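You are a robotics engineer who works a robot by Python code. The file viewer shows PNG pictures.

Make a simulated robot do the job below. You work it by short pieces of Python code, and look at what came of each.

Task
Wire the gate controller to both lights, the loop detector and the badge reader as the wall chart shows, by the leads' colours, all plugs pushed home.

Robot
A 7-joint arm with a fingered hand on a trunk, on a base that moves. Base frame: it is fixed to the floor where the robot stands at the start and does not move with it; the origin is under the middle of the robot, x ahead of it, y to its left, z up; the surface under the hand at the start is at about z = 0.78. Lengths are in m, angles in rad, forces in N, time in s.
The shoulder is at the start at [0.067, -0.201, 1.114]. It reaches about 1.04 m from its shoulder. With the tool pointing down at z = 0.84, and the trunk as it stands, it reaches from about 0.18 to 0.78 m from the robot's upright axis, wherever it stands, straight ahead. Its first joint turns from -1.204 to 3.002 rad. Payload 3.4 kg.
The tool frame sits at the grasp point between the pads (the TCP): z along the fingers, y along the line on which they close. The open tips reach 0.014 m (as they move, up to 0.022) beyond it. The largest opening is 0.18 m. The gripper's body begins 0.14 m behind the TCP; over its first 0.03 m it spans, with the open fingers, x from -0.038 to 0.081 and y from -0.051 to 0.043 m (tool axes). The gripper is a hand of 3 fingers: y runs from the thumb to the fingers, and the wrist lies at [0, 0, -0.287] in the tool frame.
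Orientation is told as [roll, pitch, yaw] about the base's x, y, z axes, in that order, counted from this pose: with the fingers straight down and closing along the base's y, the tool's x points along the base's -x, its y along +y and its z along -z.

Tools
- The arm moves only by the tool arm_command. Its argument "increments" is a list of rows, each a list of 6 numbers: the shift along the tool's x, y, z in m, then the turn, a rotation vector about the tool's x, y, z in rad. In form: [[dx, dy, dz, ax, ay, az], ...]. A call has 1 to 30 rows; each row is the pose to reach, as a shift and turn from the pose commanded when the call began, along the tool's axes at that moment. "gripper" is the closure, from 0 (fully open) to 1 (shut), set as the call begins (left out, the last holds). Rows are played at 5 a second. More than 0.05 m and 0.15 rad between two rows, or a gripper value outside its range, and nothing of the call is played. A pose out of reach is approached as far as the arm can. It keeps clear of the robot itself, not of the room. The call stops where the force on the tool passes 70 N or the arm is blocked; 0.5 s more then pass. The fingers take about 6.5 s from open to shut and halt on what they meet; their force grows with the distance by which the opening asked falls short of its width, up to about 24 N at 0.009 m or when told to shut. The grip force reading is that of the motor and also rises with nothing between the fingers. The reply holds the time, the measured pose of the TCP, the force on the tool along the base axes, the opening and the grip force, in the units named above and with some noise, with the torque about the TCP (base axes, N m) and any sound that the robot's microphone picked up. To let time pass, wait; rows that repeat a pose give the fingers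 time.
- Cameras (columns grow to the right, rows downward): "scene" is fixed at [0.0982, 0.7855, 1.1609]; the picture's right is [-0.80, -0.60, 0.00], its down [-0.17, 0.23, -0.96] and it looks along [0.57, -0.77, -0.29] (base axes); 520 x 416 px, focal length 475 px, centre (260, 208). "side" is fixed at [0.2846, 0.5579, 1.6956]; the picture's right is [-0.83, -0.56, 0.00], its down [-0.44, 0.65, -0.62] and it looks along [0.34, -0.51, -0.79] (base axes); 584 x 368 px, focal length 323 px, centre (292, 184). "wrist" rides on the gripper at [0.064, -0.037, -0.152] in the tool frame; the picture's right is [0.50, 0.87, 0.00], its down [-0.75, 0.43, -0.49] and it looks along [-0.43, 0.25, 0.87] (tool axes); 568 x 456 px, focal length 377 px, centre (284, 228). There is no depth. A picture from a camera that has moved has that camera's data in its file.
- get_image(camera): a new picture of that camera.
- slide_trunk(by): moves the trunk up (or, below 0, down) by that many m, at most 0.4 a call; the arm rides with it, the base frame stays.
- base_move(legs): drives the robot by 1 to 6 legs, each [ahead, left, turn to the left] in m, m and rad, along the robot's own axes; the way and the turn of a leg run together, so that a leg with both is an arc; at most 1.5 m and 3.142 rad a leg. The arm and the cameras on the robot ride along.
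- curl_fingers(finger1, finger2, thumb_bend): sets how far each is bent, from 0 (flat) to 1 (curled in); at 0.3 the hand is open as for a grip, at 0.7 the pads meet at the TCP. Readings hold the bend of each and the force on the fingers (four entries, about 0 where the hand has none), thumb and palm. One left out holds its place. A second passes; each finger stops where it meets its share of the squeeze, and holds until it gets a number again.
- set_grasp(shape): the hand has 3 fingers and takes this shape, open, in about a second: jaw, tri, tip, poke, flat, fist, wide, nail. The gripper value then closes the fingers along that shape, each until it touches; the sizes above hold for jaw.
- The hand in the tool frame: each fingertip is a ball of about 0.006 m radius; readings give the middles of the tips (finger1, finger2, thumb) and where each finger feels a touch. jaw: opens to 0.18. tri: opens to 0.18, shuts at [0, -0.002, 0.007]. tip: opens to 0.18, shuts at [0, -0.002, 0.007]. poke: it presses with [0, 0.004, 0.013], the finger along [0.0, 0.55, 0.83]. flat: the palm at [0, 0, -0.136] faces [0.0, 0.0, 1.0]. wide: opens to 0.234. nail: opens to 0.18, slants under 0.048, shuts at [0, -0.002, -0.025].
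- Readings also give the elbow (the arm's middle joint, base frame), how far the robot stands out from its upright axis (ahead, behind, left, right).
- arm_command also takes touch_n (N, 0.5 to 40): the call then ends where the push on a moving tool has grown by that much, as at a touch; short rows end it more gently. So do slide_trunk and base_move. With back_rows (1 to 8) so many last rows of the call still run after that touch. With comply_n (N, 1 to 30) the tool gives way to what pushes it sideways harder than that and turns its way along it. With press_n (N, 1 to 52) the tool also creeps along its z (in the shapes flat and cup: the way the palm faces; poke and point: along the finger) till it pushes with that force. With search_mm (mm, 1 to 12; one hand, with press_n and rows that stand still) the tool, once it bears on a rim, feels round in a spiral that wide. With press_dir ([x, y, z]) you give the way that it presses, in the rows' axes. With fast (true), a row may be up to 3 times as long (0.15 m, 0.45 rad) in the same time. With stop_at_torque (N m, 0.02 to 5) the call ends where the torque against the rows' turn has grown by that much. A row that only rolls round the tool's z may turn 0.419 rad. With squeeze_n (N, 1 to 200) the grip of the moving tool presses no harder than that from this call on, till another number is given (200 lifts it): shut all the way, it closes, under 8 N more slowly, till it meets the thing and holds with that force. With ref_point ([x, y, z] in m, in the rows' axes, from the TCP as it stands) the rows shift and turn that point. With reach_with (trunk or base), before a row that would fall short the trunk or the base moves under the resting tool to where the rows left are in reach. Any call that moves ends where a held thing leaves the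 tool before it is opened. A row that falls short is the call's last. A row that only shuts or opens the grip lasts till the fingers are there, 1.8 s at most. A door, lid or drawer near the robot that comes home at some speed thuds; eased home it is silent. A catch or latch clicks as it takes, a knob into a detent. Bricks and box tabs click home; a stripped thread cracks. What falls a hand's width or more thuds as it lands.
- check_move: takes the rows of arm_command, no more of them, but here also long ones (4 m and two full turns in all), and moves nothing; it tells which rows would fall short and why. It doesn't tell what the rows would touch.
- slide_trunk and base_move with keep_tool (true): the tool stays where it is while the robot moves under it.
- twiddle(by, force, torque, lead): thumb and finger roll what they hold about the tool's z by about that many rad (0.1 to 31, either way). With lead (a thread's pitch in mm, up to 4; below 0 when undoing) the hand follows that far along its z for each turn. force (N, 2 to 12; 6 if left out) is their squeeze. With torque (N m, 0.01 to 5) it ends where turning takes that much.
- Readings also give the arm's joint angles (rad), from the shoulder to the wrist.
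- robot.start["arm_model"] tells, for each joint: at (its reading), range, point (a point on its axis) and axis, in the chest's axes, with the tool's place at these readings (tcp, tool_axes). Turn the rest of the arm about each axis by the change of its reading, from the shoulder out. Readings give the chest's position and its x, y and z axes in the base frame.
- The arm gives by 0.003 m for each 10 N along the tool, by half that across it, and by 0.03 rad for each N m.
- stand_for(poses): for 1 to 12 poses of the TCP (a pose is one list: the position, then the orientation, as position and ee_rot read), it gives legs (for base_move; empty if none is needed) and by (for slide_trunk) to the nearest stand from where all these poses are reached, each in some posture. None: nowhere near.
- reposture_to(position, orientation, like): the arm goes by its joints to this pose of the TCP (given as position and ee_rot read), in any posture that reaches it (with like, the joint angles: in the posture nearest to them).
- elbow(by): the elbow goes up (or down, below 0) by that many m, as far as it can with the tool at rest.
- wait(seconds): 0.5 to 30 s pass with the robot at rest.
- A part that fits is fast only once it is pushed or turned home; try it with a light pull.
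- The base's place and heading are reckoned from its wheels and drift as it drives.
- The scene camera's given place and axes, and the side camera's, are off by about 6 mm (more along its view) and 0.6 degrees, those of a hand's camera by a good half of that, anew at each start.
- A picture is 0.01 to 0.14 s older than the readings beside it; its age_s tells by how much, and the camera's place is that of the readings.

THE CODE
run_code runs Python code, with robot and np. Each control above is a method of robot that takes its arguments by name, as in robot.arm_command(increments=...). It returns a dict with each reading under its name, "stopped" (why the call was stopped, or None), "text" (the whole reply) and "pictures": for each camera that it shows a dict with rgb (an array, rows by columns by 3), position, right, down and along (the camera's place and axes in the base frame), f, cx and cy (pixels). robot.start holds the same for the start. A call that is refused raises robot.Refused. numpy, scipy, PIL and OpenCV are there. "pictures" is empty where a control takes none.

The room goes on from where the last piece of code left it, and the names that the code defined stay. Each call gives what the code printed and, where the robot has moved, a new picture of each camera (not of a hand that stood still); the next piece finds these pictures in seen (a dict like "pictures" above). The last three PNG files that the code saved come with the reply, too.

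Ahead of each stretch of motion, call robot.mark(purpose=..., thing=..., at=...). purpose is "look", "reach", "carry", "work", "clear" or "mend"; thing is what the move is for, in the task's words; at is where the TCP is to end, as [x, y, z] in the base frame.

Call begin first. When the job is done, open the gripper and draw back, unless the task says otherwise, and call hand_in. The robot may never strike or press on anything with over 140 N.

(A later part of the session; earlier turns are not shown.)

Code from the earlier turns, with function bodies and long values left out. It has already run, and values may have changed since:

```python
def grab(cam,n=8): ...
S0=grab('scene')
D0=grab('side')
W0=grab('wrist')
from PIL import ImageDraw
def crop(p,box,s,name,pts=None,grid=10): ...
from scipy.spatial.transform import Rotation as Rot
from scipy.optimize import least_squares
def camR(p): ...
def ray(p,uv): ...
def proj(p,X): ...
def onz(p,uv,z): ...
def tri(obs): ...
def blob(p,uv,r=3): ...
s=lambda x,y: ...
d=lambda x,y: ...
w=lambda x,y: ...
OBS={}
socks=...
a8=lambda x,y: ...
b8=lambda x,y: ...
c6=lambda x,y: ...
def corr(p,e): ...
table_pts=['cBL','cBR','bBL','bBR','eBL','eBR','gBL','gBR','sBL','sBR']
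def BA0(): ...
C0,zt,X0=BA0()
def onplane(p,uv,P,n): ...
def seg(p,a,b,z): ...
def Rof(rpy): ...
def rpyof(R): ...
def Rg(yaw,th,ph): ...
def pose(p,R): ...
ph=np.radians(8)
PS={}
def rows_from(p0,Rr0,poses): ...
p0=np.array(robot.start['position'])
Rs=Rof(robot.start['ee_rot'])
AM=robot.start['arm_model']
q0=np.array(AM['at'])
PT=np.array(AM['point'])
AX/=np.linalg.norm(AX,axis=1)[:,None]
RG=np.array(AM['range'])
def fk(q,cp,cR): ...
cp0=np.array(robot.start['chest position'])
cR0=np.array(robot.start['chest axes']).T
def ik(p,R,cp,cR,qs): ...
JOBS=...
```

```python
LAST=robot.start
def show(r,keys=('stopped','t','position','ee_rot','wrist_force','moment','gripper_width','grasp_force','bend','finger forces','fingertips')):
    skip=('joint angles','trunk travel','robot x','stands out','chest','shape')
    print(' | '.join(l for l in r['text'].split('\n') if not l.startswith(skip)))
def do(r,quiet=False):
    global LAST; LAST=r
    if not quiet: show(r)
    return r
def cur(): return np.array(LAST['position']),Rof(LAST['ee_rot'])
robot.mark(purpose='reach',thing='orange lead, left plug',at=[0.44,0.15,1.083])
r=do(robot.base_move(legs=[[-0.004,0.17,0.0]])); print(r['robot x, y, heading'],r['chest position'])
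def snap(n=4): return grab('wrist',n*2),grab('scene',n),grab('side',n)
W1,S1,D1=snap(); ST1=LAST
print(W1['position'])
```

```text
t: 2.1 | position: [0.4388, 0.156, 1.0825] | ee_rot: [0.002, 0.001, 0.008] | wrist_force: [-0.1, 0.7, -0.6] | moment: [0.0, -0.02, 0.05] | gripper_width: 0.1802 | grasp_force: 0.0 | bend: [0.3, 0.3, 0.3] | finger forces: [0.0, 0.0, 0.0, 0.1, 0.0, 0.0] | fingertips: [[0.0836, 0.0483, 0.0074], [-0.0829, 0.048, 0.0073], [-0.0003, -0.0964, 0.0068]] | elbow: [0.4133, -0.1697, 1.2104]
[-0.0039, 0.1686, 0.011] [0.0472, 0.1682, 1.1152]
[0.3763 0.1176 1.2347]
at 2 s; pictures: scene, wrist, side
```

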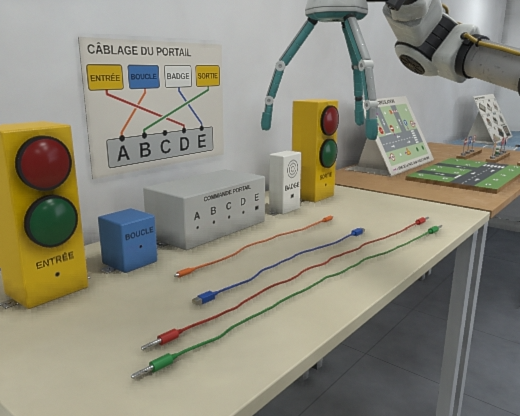

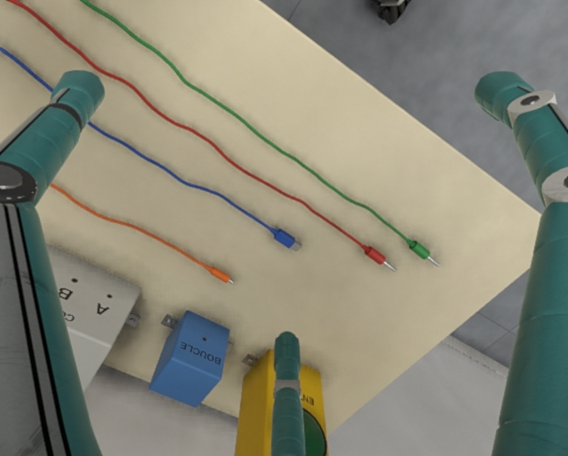

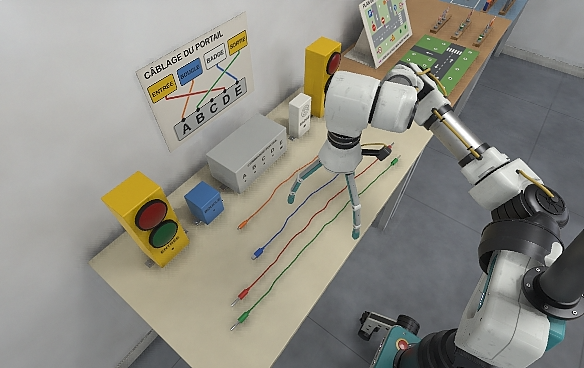

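```python
LOG=[(robot.start,W0),(ST1,W1)]
def camintool(st,w):
    R=Rof(st['ee_rot']); return R.T@(w['position']-np.array(st['position'])),R.T@camR(w)
for st,w in LOG:
    a,b=camintool(st,w); print(a,Rot.from_matrix(b).as_rotvec())
print(seen['wrist']['position'],r['pictures'].keys(), [robot.get_image(camera='wrist')['pictures']['wrist']['position'] for i in range(3)])
eW=np.array([-0.0002,0,-0.0014,-0.0018,-0.0012,-0.0008])
crop(W1,(50,200,460,420),4,'a.png',pts=proj(corr(W1,eW),np.array(list(X0.values()))))
p,R=cur()
crop(S1,(250,60,400,160),8,'b.png',pts=proj(C0['S'],p+np.array(LAST['fingertips'])@R.T))
crop(D1,(270,130,410,250),8,'c.png',pts=proj(C0['D'],p+np.array(LAST['fingertips'])@R.T))
```

```text
[ 0.0649 -0.0376 -0.1503] [-0.4655 -0.268   1.0217]
[ 0.063  -0.0376 -0.1522] [-0.4653 -0.2694  1.0236]
[0.3763 0.1176 1.2347] dict_keys([]) [array([0.3763, 0.1176, 1.2347]), array([0.3763, 0.1176, 1.2347]), array([0.3763, 0.1176, 1.2347])]
at 2 s; pictures: a.png, b.png, c.png
```

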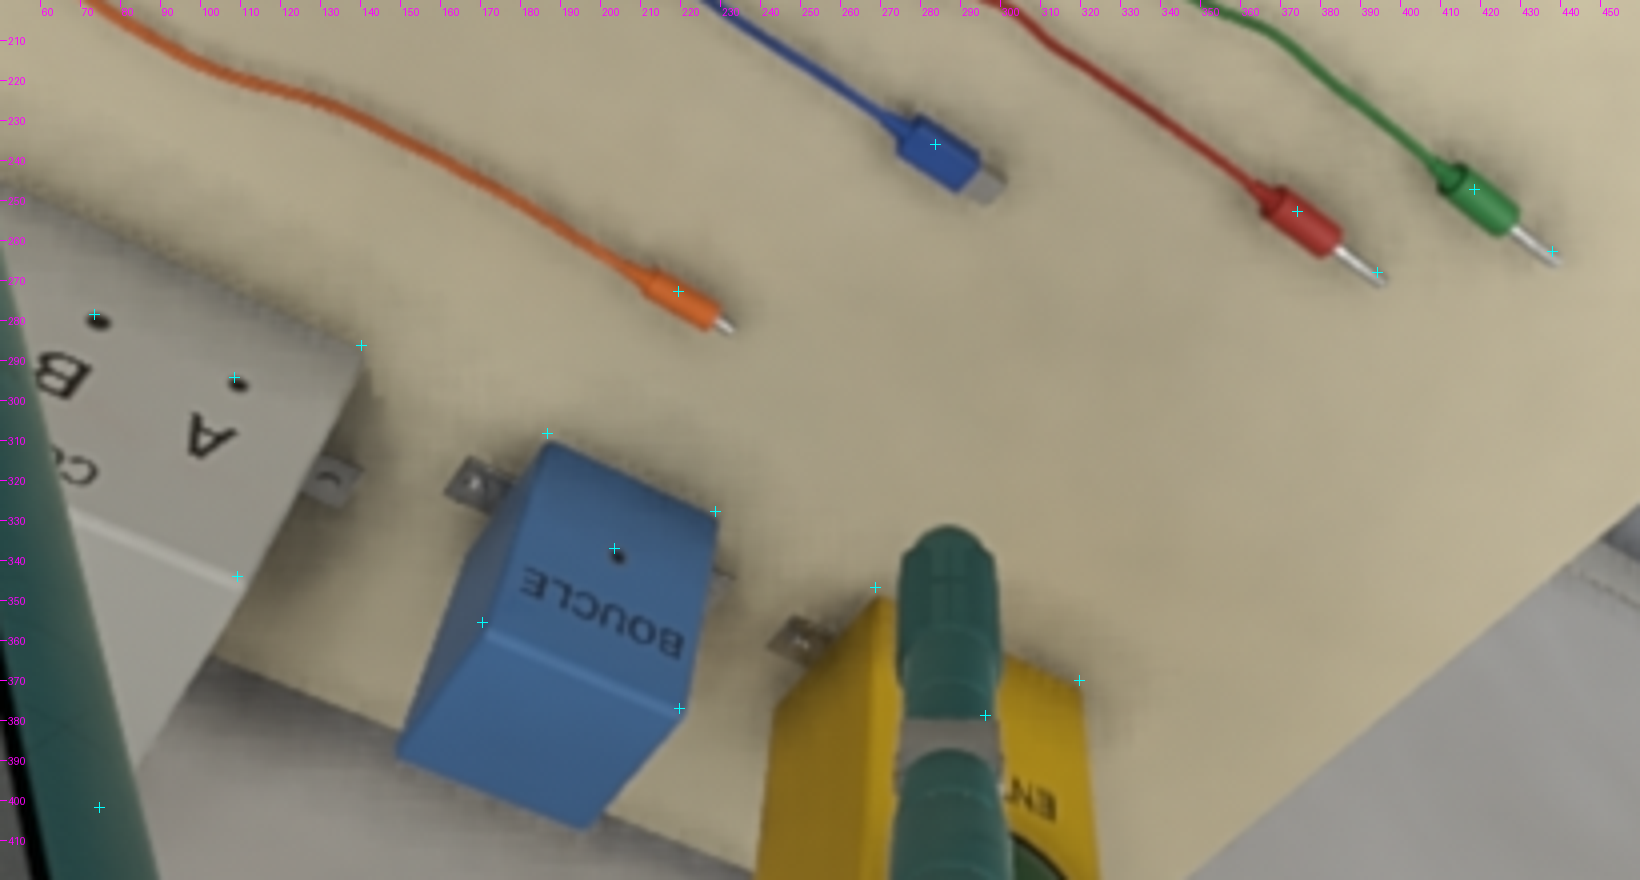

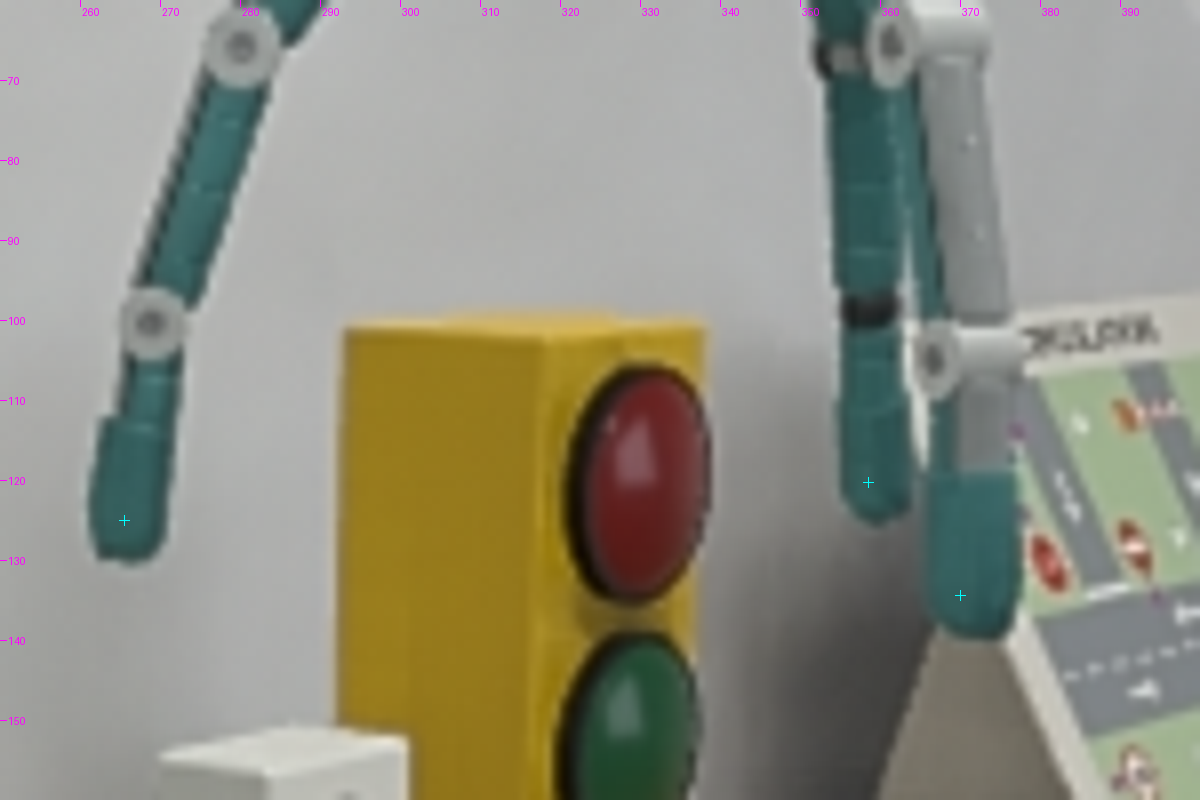

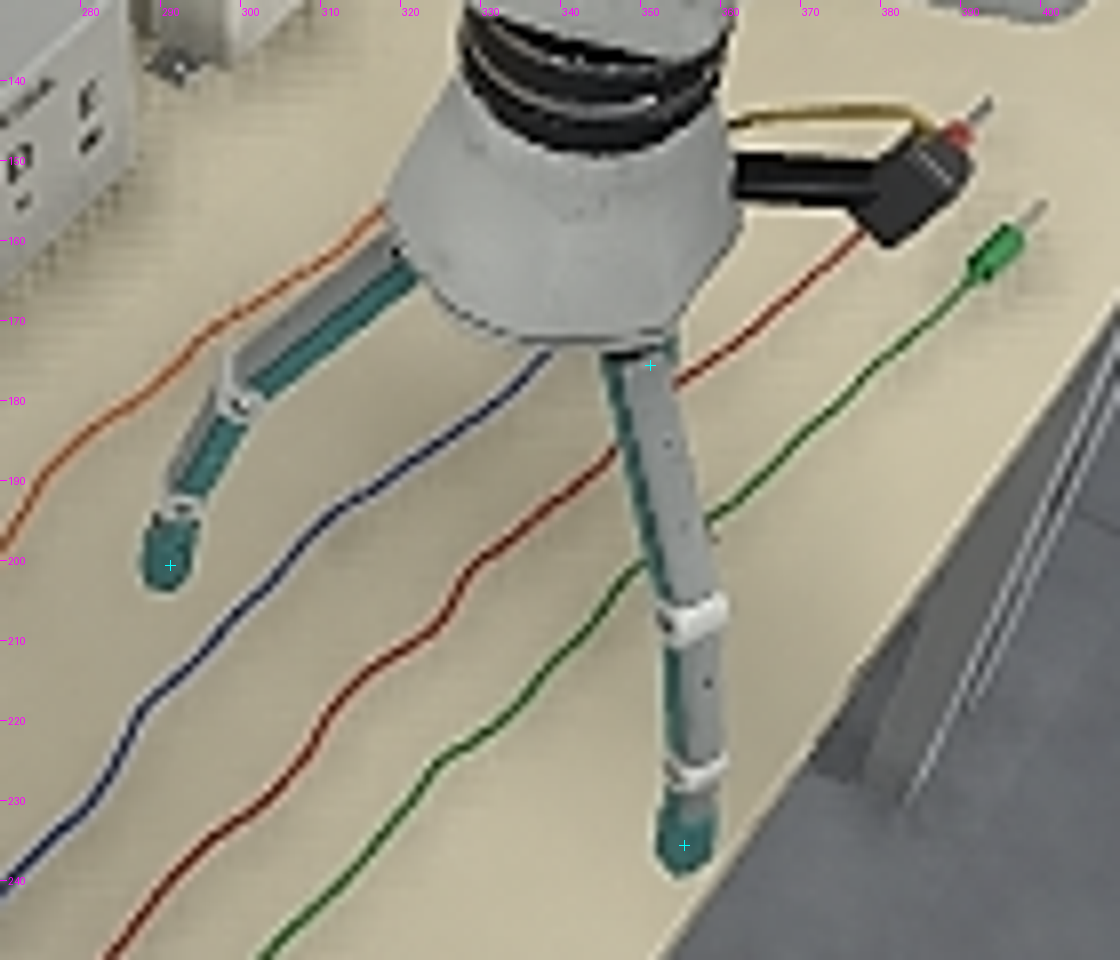

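```python
from scipy.spatial.transform import Slerp
from scipy.interpolate import CubicSpline, PchipInterpolator
def path(wps,n=None,step=.035,astep=.11,start=None):
    p,R=start if start else cur()
    P=np.array([p]+[w[0] for w in wps]); Rs_=Rot.from_matrix(np.array([R]+[w[1] for w in wps]))
    c=np.maximum(np.linalg.norm(np.diff(P,axis=0),axis=1)/step,(Rs_[:-1].inv()*Rs_[1:]).magnitude()/astep)+1e-6
    s_=np.r_[0,np.cumsum(c)]
    if n is None: n=int(min(30,max(1,np.ceil(s_[-1])+ (1 if s_[-1]>2 else 0))))
    u=np.arange(1,n+1)/n; u=.6*u+.4*(3*u*u-2*u**3); u=np.clip(u*s_[-1],0,s_[-1])
    pp=PchipInterpolator(s_,P)(u); rr=Slerp(s_,Rs_)(u).as_matrix()
    return rows_from(p,R,list(zip(pp,rr)))
def go(wps,n=None,step=.035,astep=.11,quiet=False,**kw):
    return do(robot.arm_command(increments=path(wps,n,step,astep),**kw),quiet)
VIEWS={'W0':W0,'W1':W1}
def look(name=None):
    global Wn,Sn,Dn
    Wn,Sn,Dn=snap(3); LOG.append((LAST,Wn))
    if name: VIEWS[name]=Wn
    a,b=camintool(LAST,Wn); print('cam in tool',a,Rot.from_matrix(b).as_rotvec())
rad=np.radians
Rp=Rg(1.465,rad(29),rad(8)); tgt=np.array([.703,.2,.83])
robot.mark(purpose='reach',thing='orange lead, left plug',at=list(map(float,tgt)))
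rows=path([(tgt,Rp)],n=22)
print(robot.check_move(increments=rows)['text'])
do(robot.arm_command(increments=rows,gripper=.8)); look('W2')
crop(Wn,(0,0,568,456),2.5,'a.png',grid=20)
crop(Sn,(130,130,300,300),6,'b.png')
```

```text
every row is in reach
fingertips at the last pose, as now bent (base frame): [[0.642, 0.136, 0.791], [0.668, 0.28, 0.871], [0.797, 0.193, 0.811]]
t: 7.6 | position: [0.702, 0.1992, 0.8297] | ee_rot: [0.159, -0.501, 1.389] | wrist_force: [0.6, 0.9, -0.1] | moment: [0.02, -0.01, 0.02] | gripper_width: 0.0344 | grasp_force: 0.0 | bend: [0.62, 0.62, 0.62] | finger forces: [0.0, 0.0, 0.0, 0.0, 0.0, 0.0] | fingertips: [[0.021, 0.012, 0.0078], [-0.0213, 0.012, 0.0085], [-0.0003, -0.0241, 0.0082]] | elbow: [0.4248, -0.1554, 1.0453] | joints allow a turn about the tool's z of: [5.236, -0.873]
cam in tool [ 0.0627 -0.0376 -0.1517] [-0.4638 -0.2681  1.0253]
at 8 s; pictures: scene, wrist, side, a.png, b.png
```

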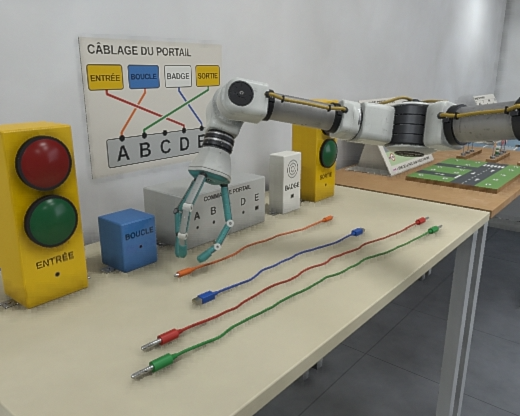

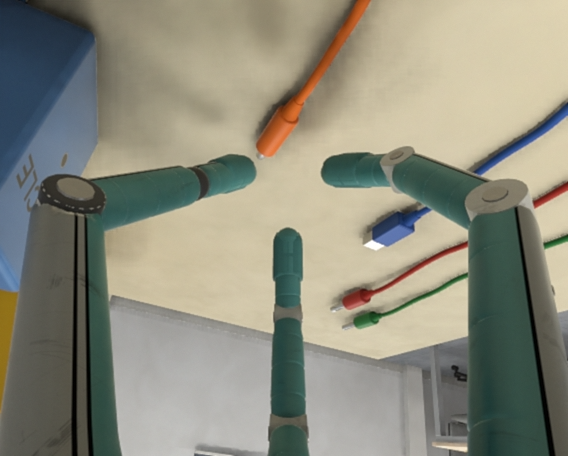

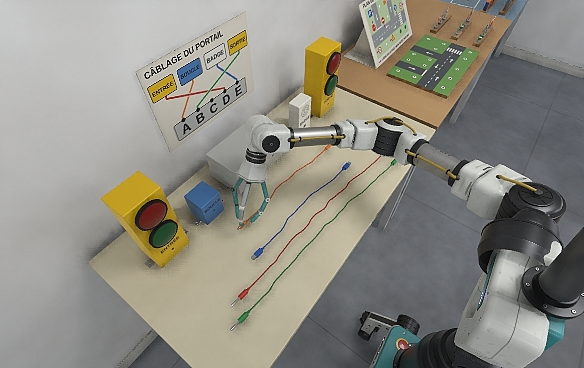

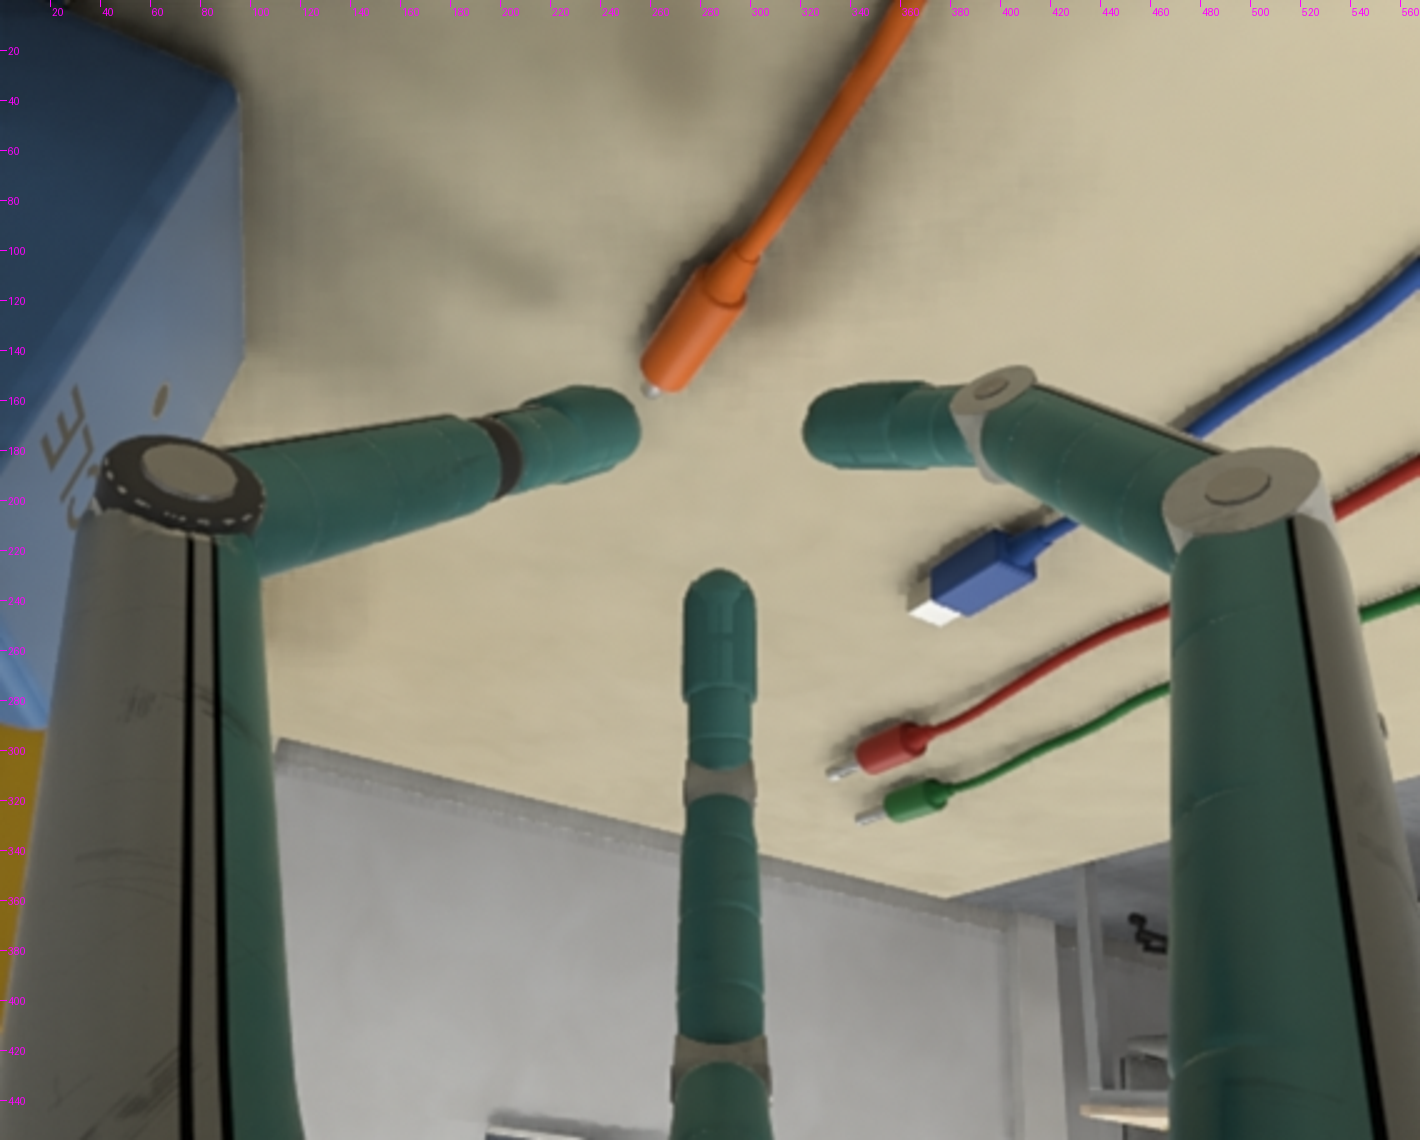

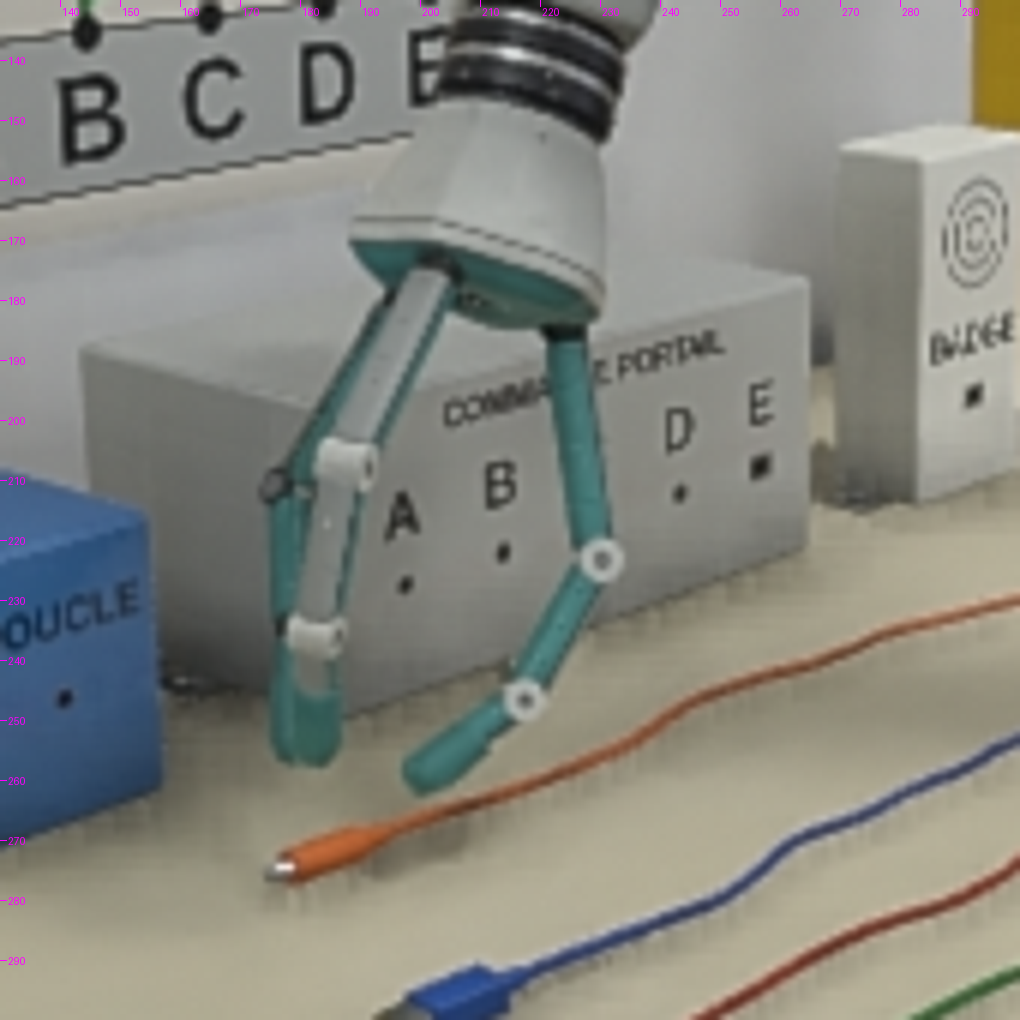

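```python
S2,D2,W2,ST2=Sn,Dn,Wn,LAST
p,R=cur(); u=R@np.array([.866,.5,0]); n=R@np.array([-.5,.866,0])
for x,y in [(565,330),(602,560),(525,700),(427,770)]:
    X=onplane(C0['S'],(130+x/6,130+y/6),p,n)-p; print(X@u,X@R[:,2])
tips=p+np.array(LAST['fingertips'])@R.T
crop(Wn,(200,70,380,290),6,'a.png',pts=proj(corr(Wn,eW),np.r_[tips,[X0['oL']]]))
crop(Wn,(320,195,440,340),9,'b.png',pts=proj(corr(Wn,eW),np.array(list(X0.values()))))
crop(Dn,(215,160,290,240),12,'c.png',pts=proj(C0['D'],tips))
```

```text
0.033361371697954695 -0.13933422002985027
0.06470297919766706 -0.07098572966213317
0.05217193967848886 -0.021095682062096652
0.02768748202421802 0.00817822030558849
at 8 s; pictures: a.png, b.png, c.png
```

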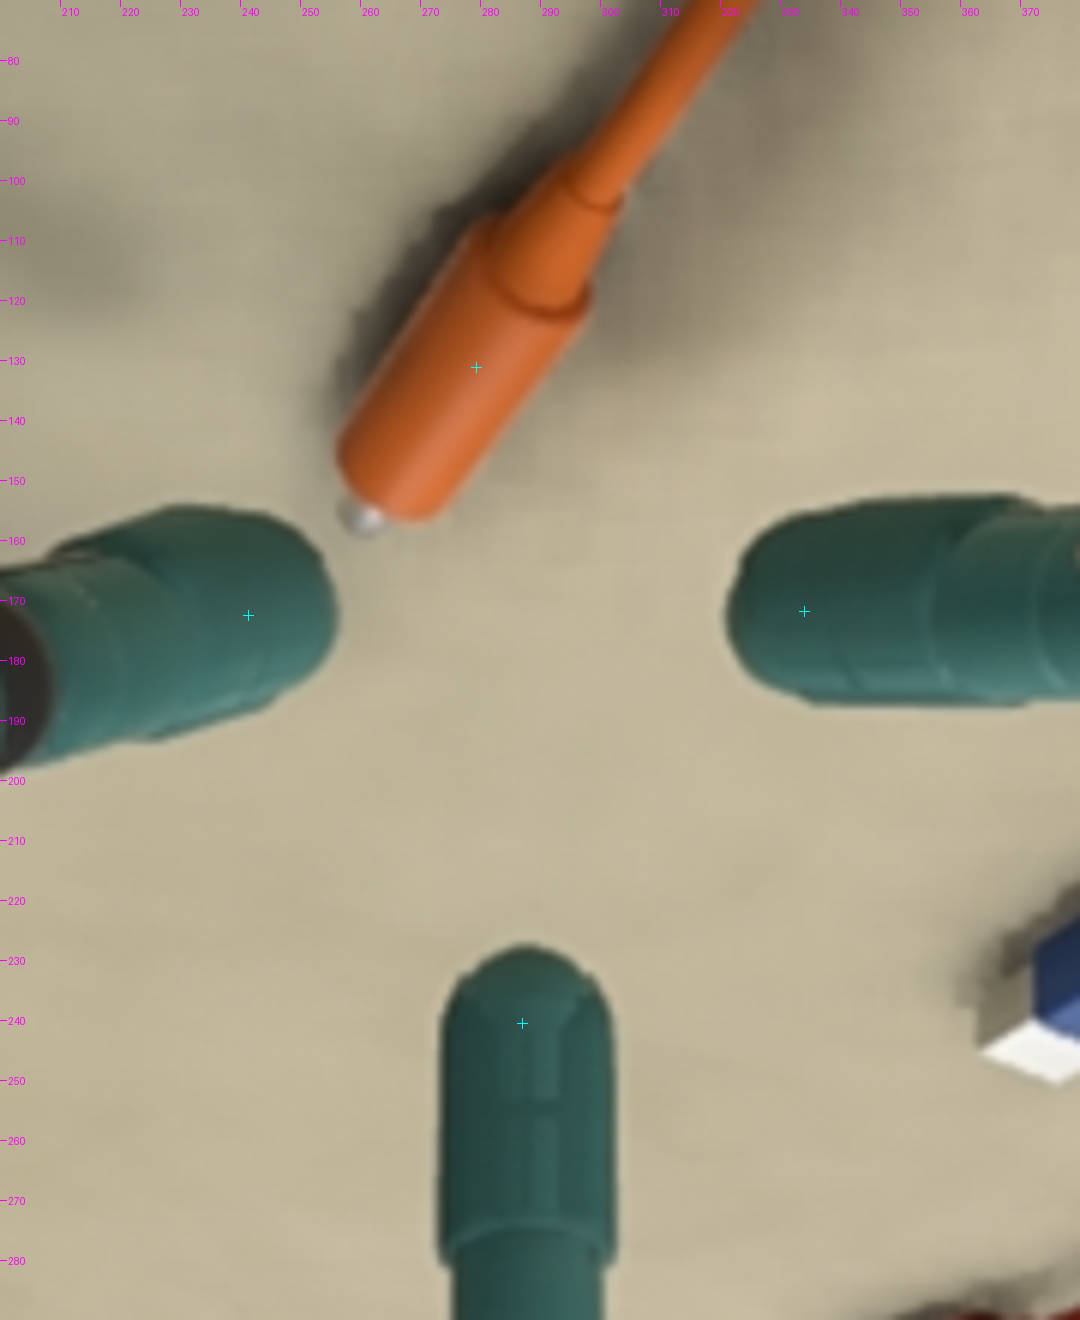

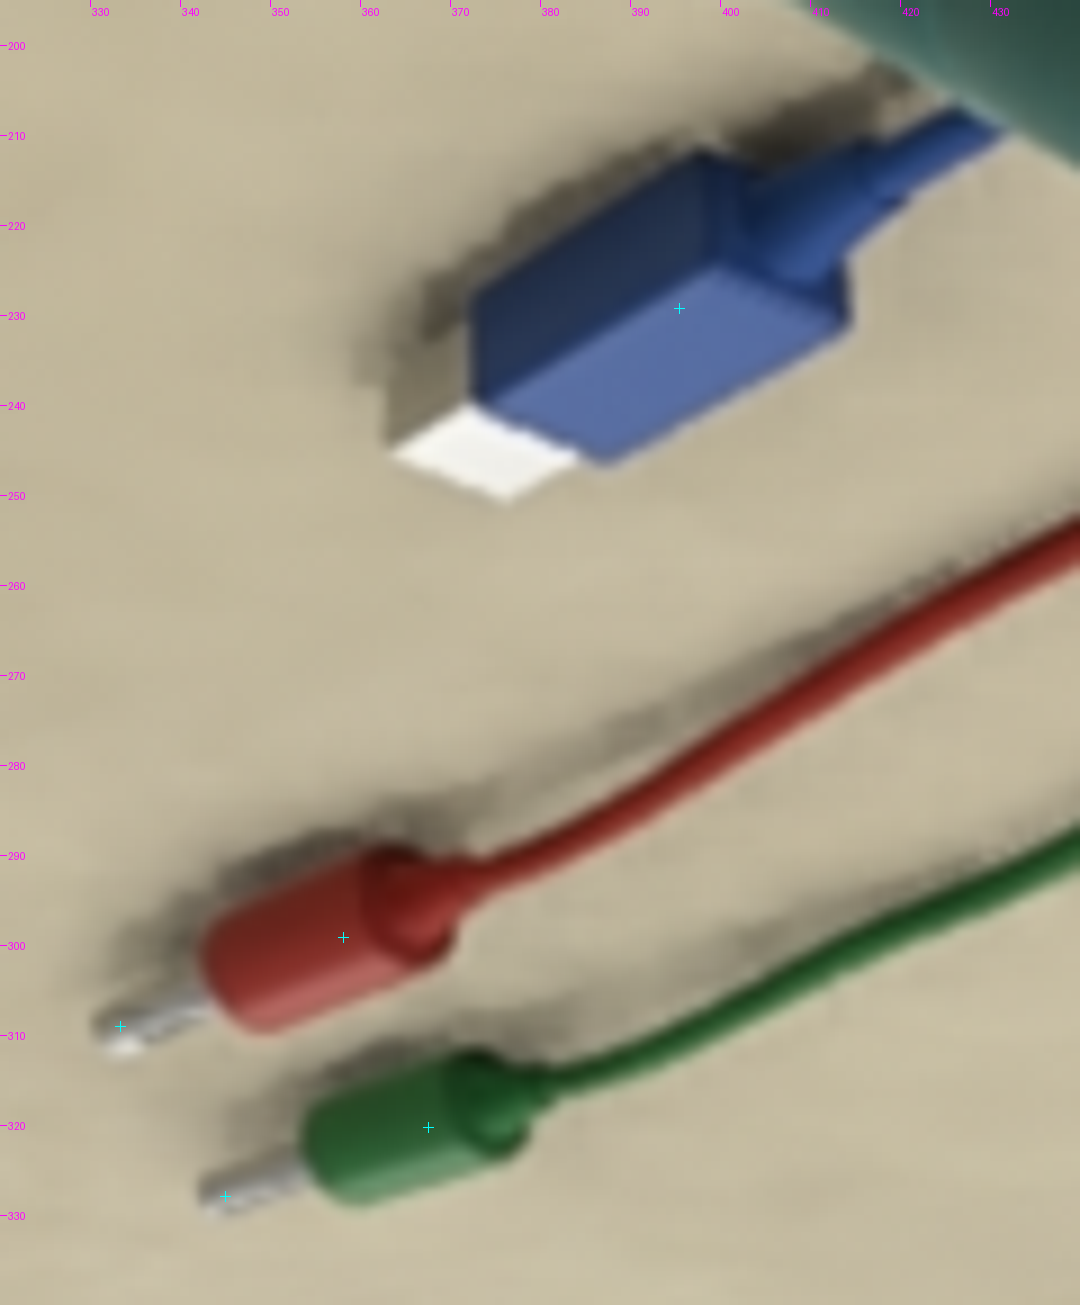

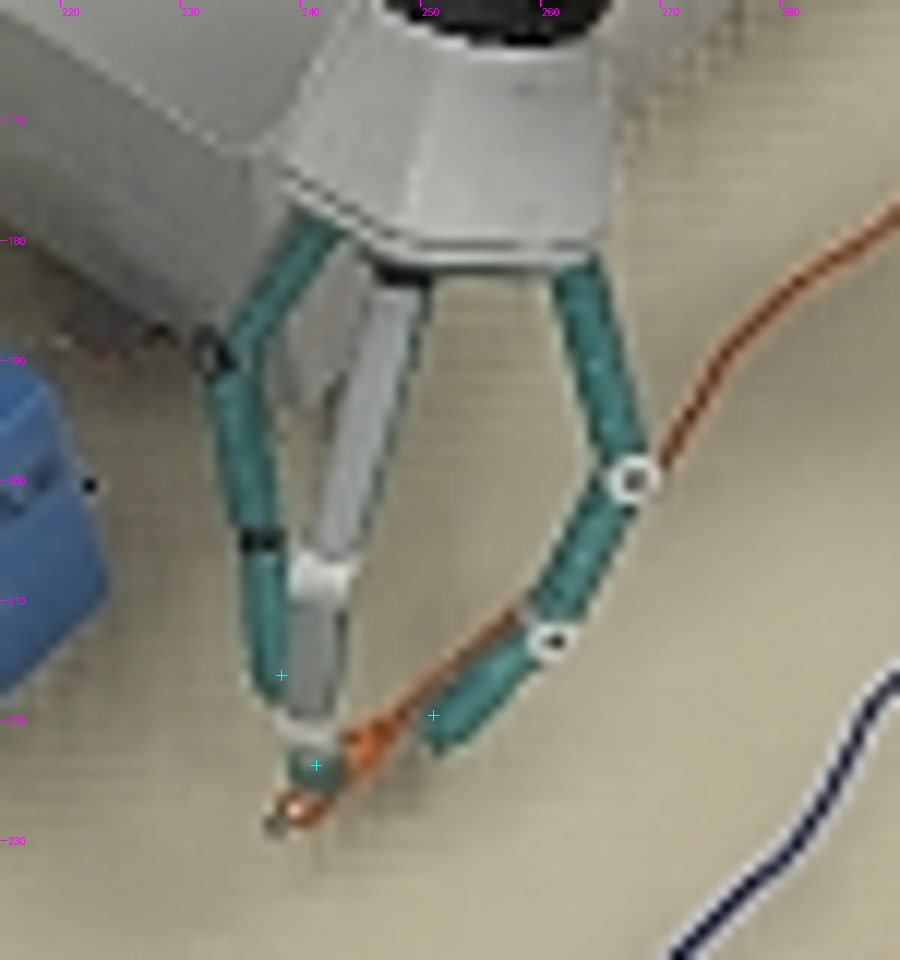

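```python
w1=lambda x,y:np.array((50+x/4,200+y/4))
for k,(x,y) in {'A':(238,385),'B':(98,321),'BOU':(618,556)}.items(): OBS[k]['W1']=blob(W1,w1(x,y),4)
for k,(x,y) in {'cBL':(366,352),'cTL':(241,584),'bBR':(551,440),'bBL':(719,518),'bTL':(683,716),'bTR':(486,631),'eBR':(879,595),'eBL':(1083,688),'oL':(682,300),'bL':(939,154),'rL':(1302,221),'gL':(1479,200),'rLt':(1383,281),'gLt':(1557,262)}.items(): OBS[k]['W1']=w1(x,y)
OBS['BOU']['W2']=np.array((161,400))/2.5; OBS['bBR']['W2']=np.array((237,86))/2.5;OBS['bBL']['W2']=np.array((246,356))/2.5
OBS['oL']['W2']=np.array((200+462/6,70+375/6)); b9=lambda x,y:np.array((320+x/9,195+y/9))
OBS['bL']['W2']=b9(658,310);OBS['rL']['W2']=b9(329,940);OBS['gL']['W2']=b9(415,1128);OBS['rLt']['W2']=b9(115,1033);OBS['gLt']['W2']=b9(218,1196)
# fingertip observations
tipW=[(np.array(ST2['fingertips'][2]),(242.3,173),.5),(np.array(ST2['fingertips'][0]),(335,172.4),.5),(np.array(ST2['fingertips'][1]),(288,240.4),.5),(np.array(ST1['fingertips'][1]),(287,342.7),1)]
tipF=[('S','W1',ST1,1,(250+128/8,60+520/8)),('S','W1',ST1,2,(250+877/8,60+488/8)),('S','W1',ST1,0,(250+973/8,60+594/8)),
('D','W1',ST1,1,(270+165/8,130+568/8)),('D','W1',ST1,0,(270+683/8,130+848/8)),('S','W2',ST2,0,(130+427/6,130+770/6)),('S','W2',ST2,1,(130+316/6,130+745/6)),('D','W2',ST2,0,(215+440/12,160+732/12))]
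def mount():
    a=[camintool(s_,w_) for s_,w_ in LOG]
    m=(np.sum([x[0] for x in a],0)+8*np.array([.064,-.037,-.152]))/(len(a)+8)
    return m,Rot.from_matrix([x[1] for x in a]).mean().as_matrix()
def toolof(w):
    R=camR(w)@mR.T; return np.array(w['position'])-R@mT,R
def BA(sn=.0004):
    global mT,mR,CS,CD,eW,zt,XX,EV
    mT,mR=mount()
    names=list(OBS); vs=sorted({c for o in OBS.values() for c in o if c not in('S','D')})
    Xi=np.array([X0[k] for k in names]); nv=len(vs)
    camT=dict(W0);camT['position']=mT;camT['right'],camT['down'],camT['along']=mR.T
    def un(x):
        C={'S':corr(S0,x[:6]),'D':corr(D0,x[6:12])}
        for i,v in enumerate(vs): C[v]=corr(VIEWS[v],x[12:18]+x[19+6*i:25+6*i])
        return C,x[18],dict(zip(names,x[19+6*nv:].reshape(-1,3)))
    idx={c:[k for k in names if c in OBS[k]] for c in ['S','D']+vs}
    def f(x):
        C,zt,X=un(x); r=[]
        for i,k in enumerate([1,1,.6]): r+=list(x[6*i:6*i+3]/(.004*k))+list(x[6*i+3:6*i+6]/(.007*k))
        for i,v in enumerate(vs):
            k=8 if v=='W0' else 1; r+=list(x[19+6*i:22+6*i]/(sn*k))+list(x[22+6*i:25+6*i]/(.001*k))
        for c,ks in idx.items():
            r+=list(((proj(C[c],np.array([X[k] for k in ks]))-np.array([OBS[k][c] for k in ks]))/np.array([[.2 if k in socks else .6] for k in ks])).ravel())
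        ct=corr(camT,x[12:18])
        for t_,uv,sg in tipW: r+=list((proj(ct,t_)-uv)/sg)
        for c,v,st,i,uv in tipF:
            p,R=toolof(VIEWS[v]); r+=list((proj(C[c],p+R@st['fingertips'][i])-uv)/.6)
        r+=[(X[k][2]-zt)/.0003 for k in table_pts]+[(zt-.78)/.004]
        r+=[(X[k][2]-X['A'][2])/.0005 for k in socks]
        return np.array(r)
    o=least_squares(f,np.r_[np.zeros(18),.78,np.zeros(6*nv),Xi.ravel()],loss='soft_l1',f_scale=2,x_scale=.001,max_nfev=15)
    C,zt,XX=un(o.x);CS,CD,eW=C['S'],C['D'],o.x[12:18]
    print('cost',o.cost,len(o.fun),'\n',o.x[:18].reshape(3,6),zt); EV=dict(zip(vs,o.x[19:19+6*nv].reshape(-1,6))); print(EV)
BA()
for k,v in XX.items(): print(k,v)
print(toolof(W2)[0],rpyof(toolof(W2)[1]),ST2['position'],rpyof(Rp))
```

```text
cost 37.39094542949855 300 
 [[-0.0037  0.0017  0.005   0.0034 -0.0005 -0.0046]
 [-0.0003  0.003  -0.0045 -0.0075  0.0022 -0.0004]
 [-0.0017  0.0008 -0.0027  0.0001 -0.0008 -0.0008]] 0.7804049010670454
{'W0': array([ 0.0009,  0.0015,  0.0005, -0.0012,  0.0005,  0.0002]), 'W1': array([-0.    , -0.0002,  0.0002,  0.001 , -0.0002, -0.0004]), 'W2': array([-0.    , -0.0001, -0.0004, -0.0003,  0.0002,  0.0003])}
ENT [0.8141 0.3979 0.8232]
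BOU [0.8045 0.2282 0.8234]
A [0.7964 0.0786 0.8232]
B [0.7936 0.0288 0.8233]
C [ 0.7908 -0.021   0.8233]
D [ 0.7882 -0.0708  0.8232]
E [ 0.7854 -0.1206  0.8233]
BAD [ 0.7777 -0.2713  0.8233]
SOR [ 0.7727 -0.4463  0.8232]
cTL [0.8007 0.1109 0.8958]
cBL [0.7996 0.1117 0.7804]
cTR [ 0.7851 -0.1531  0.8975]
cBR [ 0.7852 -0.1541  0.7804]
cTLb [0.9369 0.1042 0.8958]
bBL [0.8075 0.2663 0.7803]
bTL [0.808  0.2656 0.8776]
bBR [0.8041 0.1904 0.7804]
bTR [0.8042 0.1894 0.8765]
eBL [0.8178 0.4509 0.7804]
eBR [0.8133 0.3447 0.7804]
gBL [ 0.7821 -0.2358  0.7804]
gBR [ 0.7748 -0.3094  0.7804]
sBL [ 0.7738 -0.3902  0.7804]
sBR [ 0.7672 -0.4956  0.7804]
oL [0.7129 0.2045 0.785 ]
bL [0.6099 0.2543 0.7849]
rL [0.5677 0.3799 0.7864]
gL [0.5284 0.4283 0.7866]
rLt [0.5737 0.4213 0.7866]
gLt [0.5344 0.4699 0.7867]
bR [ 0.5495 -0.2036  0.7872]
gR [ 0.4105 -0.3271  0.7874]
[0.7027 0.2001 0.8299] [ 0.1594 -0.4996  1.3874] [0.702, 0.1992, 0.8297] [ 0.1593 -0.5008  1.388 ]
at 8 s; pictures: none, as the robot has not moved
```

```python
from scipy.ndimage import map_coordinates, gaussian_filter1d
from scipy.spatial import ConvexHull
DIM={'o':dict(R=.0055,L=.028,r1=.0045,r2=.0025,Lr=.012,pr=.00275,pl=.0095),
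     'r':dict(R=.007,L=.030,r1=.0045,r2=.0025,Lr=.012,pr=.0032,pl=.030),
     'b':dict(w=.007,h=.005,L=.026,r1=.004,r2=.0025,Lr=.012,pw=.00585,ph=.004,pl=.012)}
DIM['g']=DIM['r']
an=np.linspace(0,2*np.pi,32,endpoint=False)
def ring(x,r): return np.c_[np.full(32,x),r*np.cos(an),r*np.sin(an)]
def rect(x,w,h): return np.array([[x,a*w,b*h] for a in(-1,1) for b in(-1,1)])
def parts(c,m=None):
    m=m or DIM[c]; rel=np.r_[ring(-m['L'],m['r1']),ring(-m['L']-m['Lr'],m['r2'])]
    if c=='b': return [np.r_[rect(0,m['w'],m['h']),rect(-m['L'],m['w'],m['h'])],rel,np.r_[rect(0,m['pw'],m['ph']),rect(m['pl'],m['pw'],m['ph'])]]
    return [np.r_[ring(0,m['R']),ring(-m['L'],m['R'])],rel,np.r_[ring(0,m['pr']),ring(m['pl']-.001,m['pr']),ring(m['pl'],m['pr']*.6)]]
def score(c,im):
    R_,G,B=im[...,0],im[...,1],im[...,2]
    return {'o':R_-G,'r':R_-G,'b':B-G,'g':G-np.maximum(R_,B)}[c]
def hull(uv): return uv[ConvexHull(uv).vertices]
def sdist(H,pts):
    e=np.roll(H,-1,0)-H; n=np.c_[e[:,1],-e[:,0]]; n/=np.linalg.norm(n,axis=1)[:,None]+1e-12
    return ((pts[:,None,:]-H[None])*n[None]).sum(2).max(1)
def PR(x): return Rot.from_euler('xyz',x[3:6]).as_matrix()
def hulls(c,x,cam,m=None): return [hull(proj(cam,x[:3]+P@PR(x).T)) for P in parts(c,m)]
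def edges(c,x,cam,rng,m=None):
    im=cam['f32']; sc=score(c,im); Hs=hulls(c,x,cam,m); out=[]
    for j in (0,1):
        H=Hs[j]; Hc=np.r_[H,H[:1]]; s_=np.r_[0,np.cumsum(np.linalg.norm(np.diff(Hc,axis=0),axis=1))]; pts=[]
        for t in np.arange(0,s_[-1],1.0):
            i=min(np.searchsorted(s_,t,'right')-1,len(H)-1); e=(Hc[i+1]-Hc[i])/(s_[i+1]-s_[i]); q=Hc[i]+e*(t-s_[i]); n=np.array([e[1],-e[0]])
            if sdist(Hs[1-j],q[None])[0]<1.5: continue
            ts=np.arange(-rng-2,rng+2.01,.25); xy=q+ts[:,None]*n-.5
            if xy.min()<0 or xy[:,0].max()>im.shape[1]-1 or xy[:,1].max()>im.shape[0]-1: continue
            v=map_coordinates(sc,xy.T[::-1],order=1); g=-gaussian_filter1d(v,3,order=1); k=8+np.argmax(g[8:-8])
            if k in(8,len(ts)-9) or v[k-8]-v[k+8]<14 or v[k-8]<12 or v[k+8]>.55*v[k-8]: continue
            o=im[int(xy[k+8,1]+.5),int(xy[k+8,0]+.5)]
            if o[1]>o[0]*1.08+1 and not c=='g': continue
            if c=='g' and o[2]>o[0]*1.03: continue
            pts.append(q+ts[k]*n)
        out.append(np.array(pts).reshape(-1,2))
    return out
def fitplug(c,x0,cams,sig,free=(),rngs=(5,3,2),extra=None,quiet=False):
    x0=np.array(x0,float); m=dict(DIM[c]); y=np.r_[x0,[m[k] for k in free]]
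    for rng in rngs:
        E=[edges(c,y,cam,rng if cam['f']<400 and cam['f']>350 else min(rng,2.5),m) for cam in cams]
        def f(y):
            mm=dict(m); mm.update(zip(free,y[6:])); r=list((y[:6]-x0)/sig)+[(v-DIM[c][k])/.002 for k,v in zip(free,y[6:])]
            for cam,e in zip(cams,E):
                Hs=hulls(c,y,cam,mm)
                for j in(0,1):
                    if len(e[j]): r+=list(sdist(Hs[j],e[j])/(.7 if j==0 else 1.2))
            if extra: r+=list(extra(y))
            return np.array(r)
        o=least_squares(f,y,loss='soft_l1',x_scale=np.r_[[.001]*3,[.03]*3,[.001]*len(free)]); y=o.x; m.update(zip(free,y[6:]))
    if not quiet: print('fit',c,y,'n',[[len(a) for a in e] for e in E],'rms',np.sqrt(np.mean(o.fun**2)).round(2))
    global LE; LE=E
    return y[:6],m
def draw(c,x,cam,name,half=60,s=8,m=None,E=None,pts=None):
    u,v=proj(cam,x[:3]-PR(x)[:,0]*.005).astype(int); box=(u-half,v-half,u+half,v+half)
    im=crop(cam,box,s,None,pts=None if pts is None else proj(cam,np.array(pts))); d=ImageDraw.Draw(im)
    for H in hulls(c,x,cam,m):
        Q=(H-box[:2])*s; d.line([tuple(q) for q in np.r_[Q,Q[:1]]],fill=(255,255,0))
    if E:
        for e in E:
            for q in (e-box[:2])*s: d.ellipse([q[0]-1,q[1]-1,q[0]+1,q[1]+1],fill=(255,255,255))
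    if name: im.save(name)
    return im
def WC(w): return corr(w,eW)
cams=[WC(W2),WC(W1),CS]
sg=np.array([.003,.003,.001,.001,.02,.1])
xo,mo=fitplug('o',[.7144,.2184,.7855,0,0,1.465],cams,sg,free=('R','L','r1','r2','Lr')); draw('o',xo,cams[0],'a.png',m=mo,E=LE[0])
xb,mb=fitplug('b',[.6117,.267,.785,0,0,1.43],cams,sg,free=('w','h','L','r1','r2','Lr')); draw('b',xb,cams[0],'b.png',m=mb,E=LE[0],half=45,s=10)
xr,mr=fitplug('r',[.5698,.3947,.7868,0,0,1.43],cams,sg,free=('R','L','r1','r2','Lr')); draw('r',xr,cams[2],'c.png',m=mr,E=LE[2],half=30,s=15)
xg,mg=fitplug('g',[.5305,.443,.7868,0,0,1.43],cams,sg,free=('R','L','r1','r2','Lr'))
```

```text
fit o [0.7148 0.2182 0.7851 0.     0.0044 1.4539 0.0059 0.0268 0.0046 0.0019 0.0171] n [[117, 48], [42, 18], [24, 11]] rms 0.39
fit b [ 0.6122  0.2675  0.785  -0.      0.0014  1.4381  0.0068  0.0055  0.0263  0.0046  0.0019  0.0149] n [[104, 30], [52, 17], [30, 10]] rms 0.36
fit r [ 0.5701  0.3934  0.7863 -0.      0.0051  1.4288  0.007   0.0255  0.0042  0.002   0.0164] n [[64, 15], [47, 15], [42, 15]] rms 0.41
fit g [0.5308 0.4416 0.7863 0.     0.0064 1.4168 0.007  0.0248 0.0044 0.0019 0.0179] n [[56, 14], [47, 13], [48, 18]] rms 0.47
at 8 s; pictures: a.png, b.png, c.png
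```

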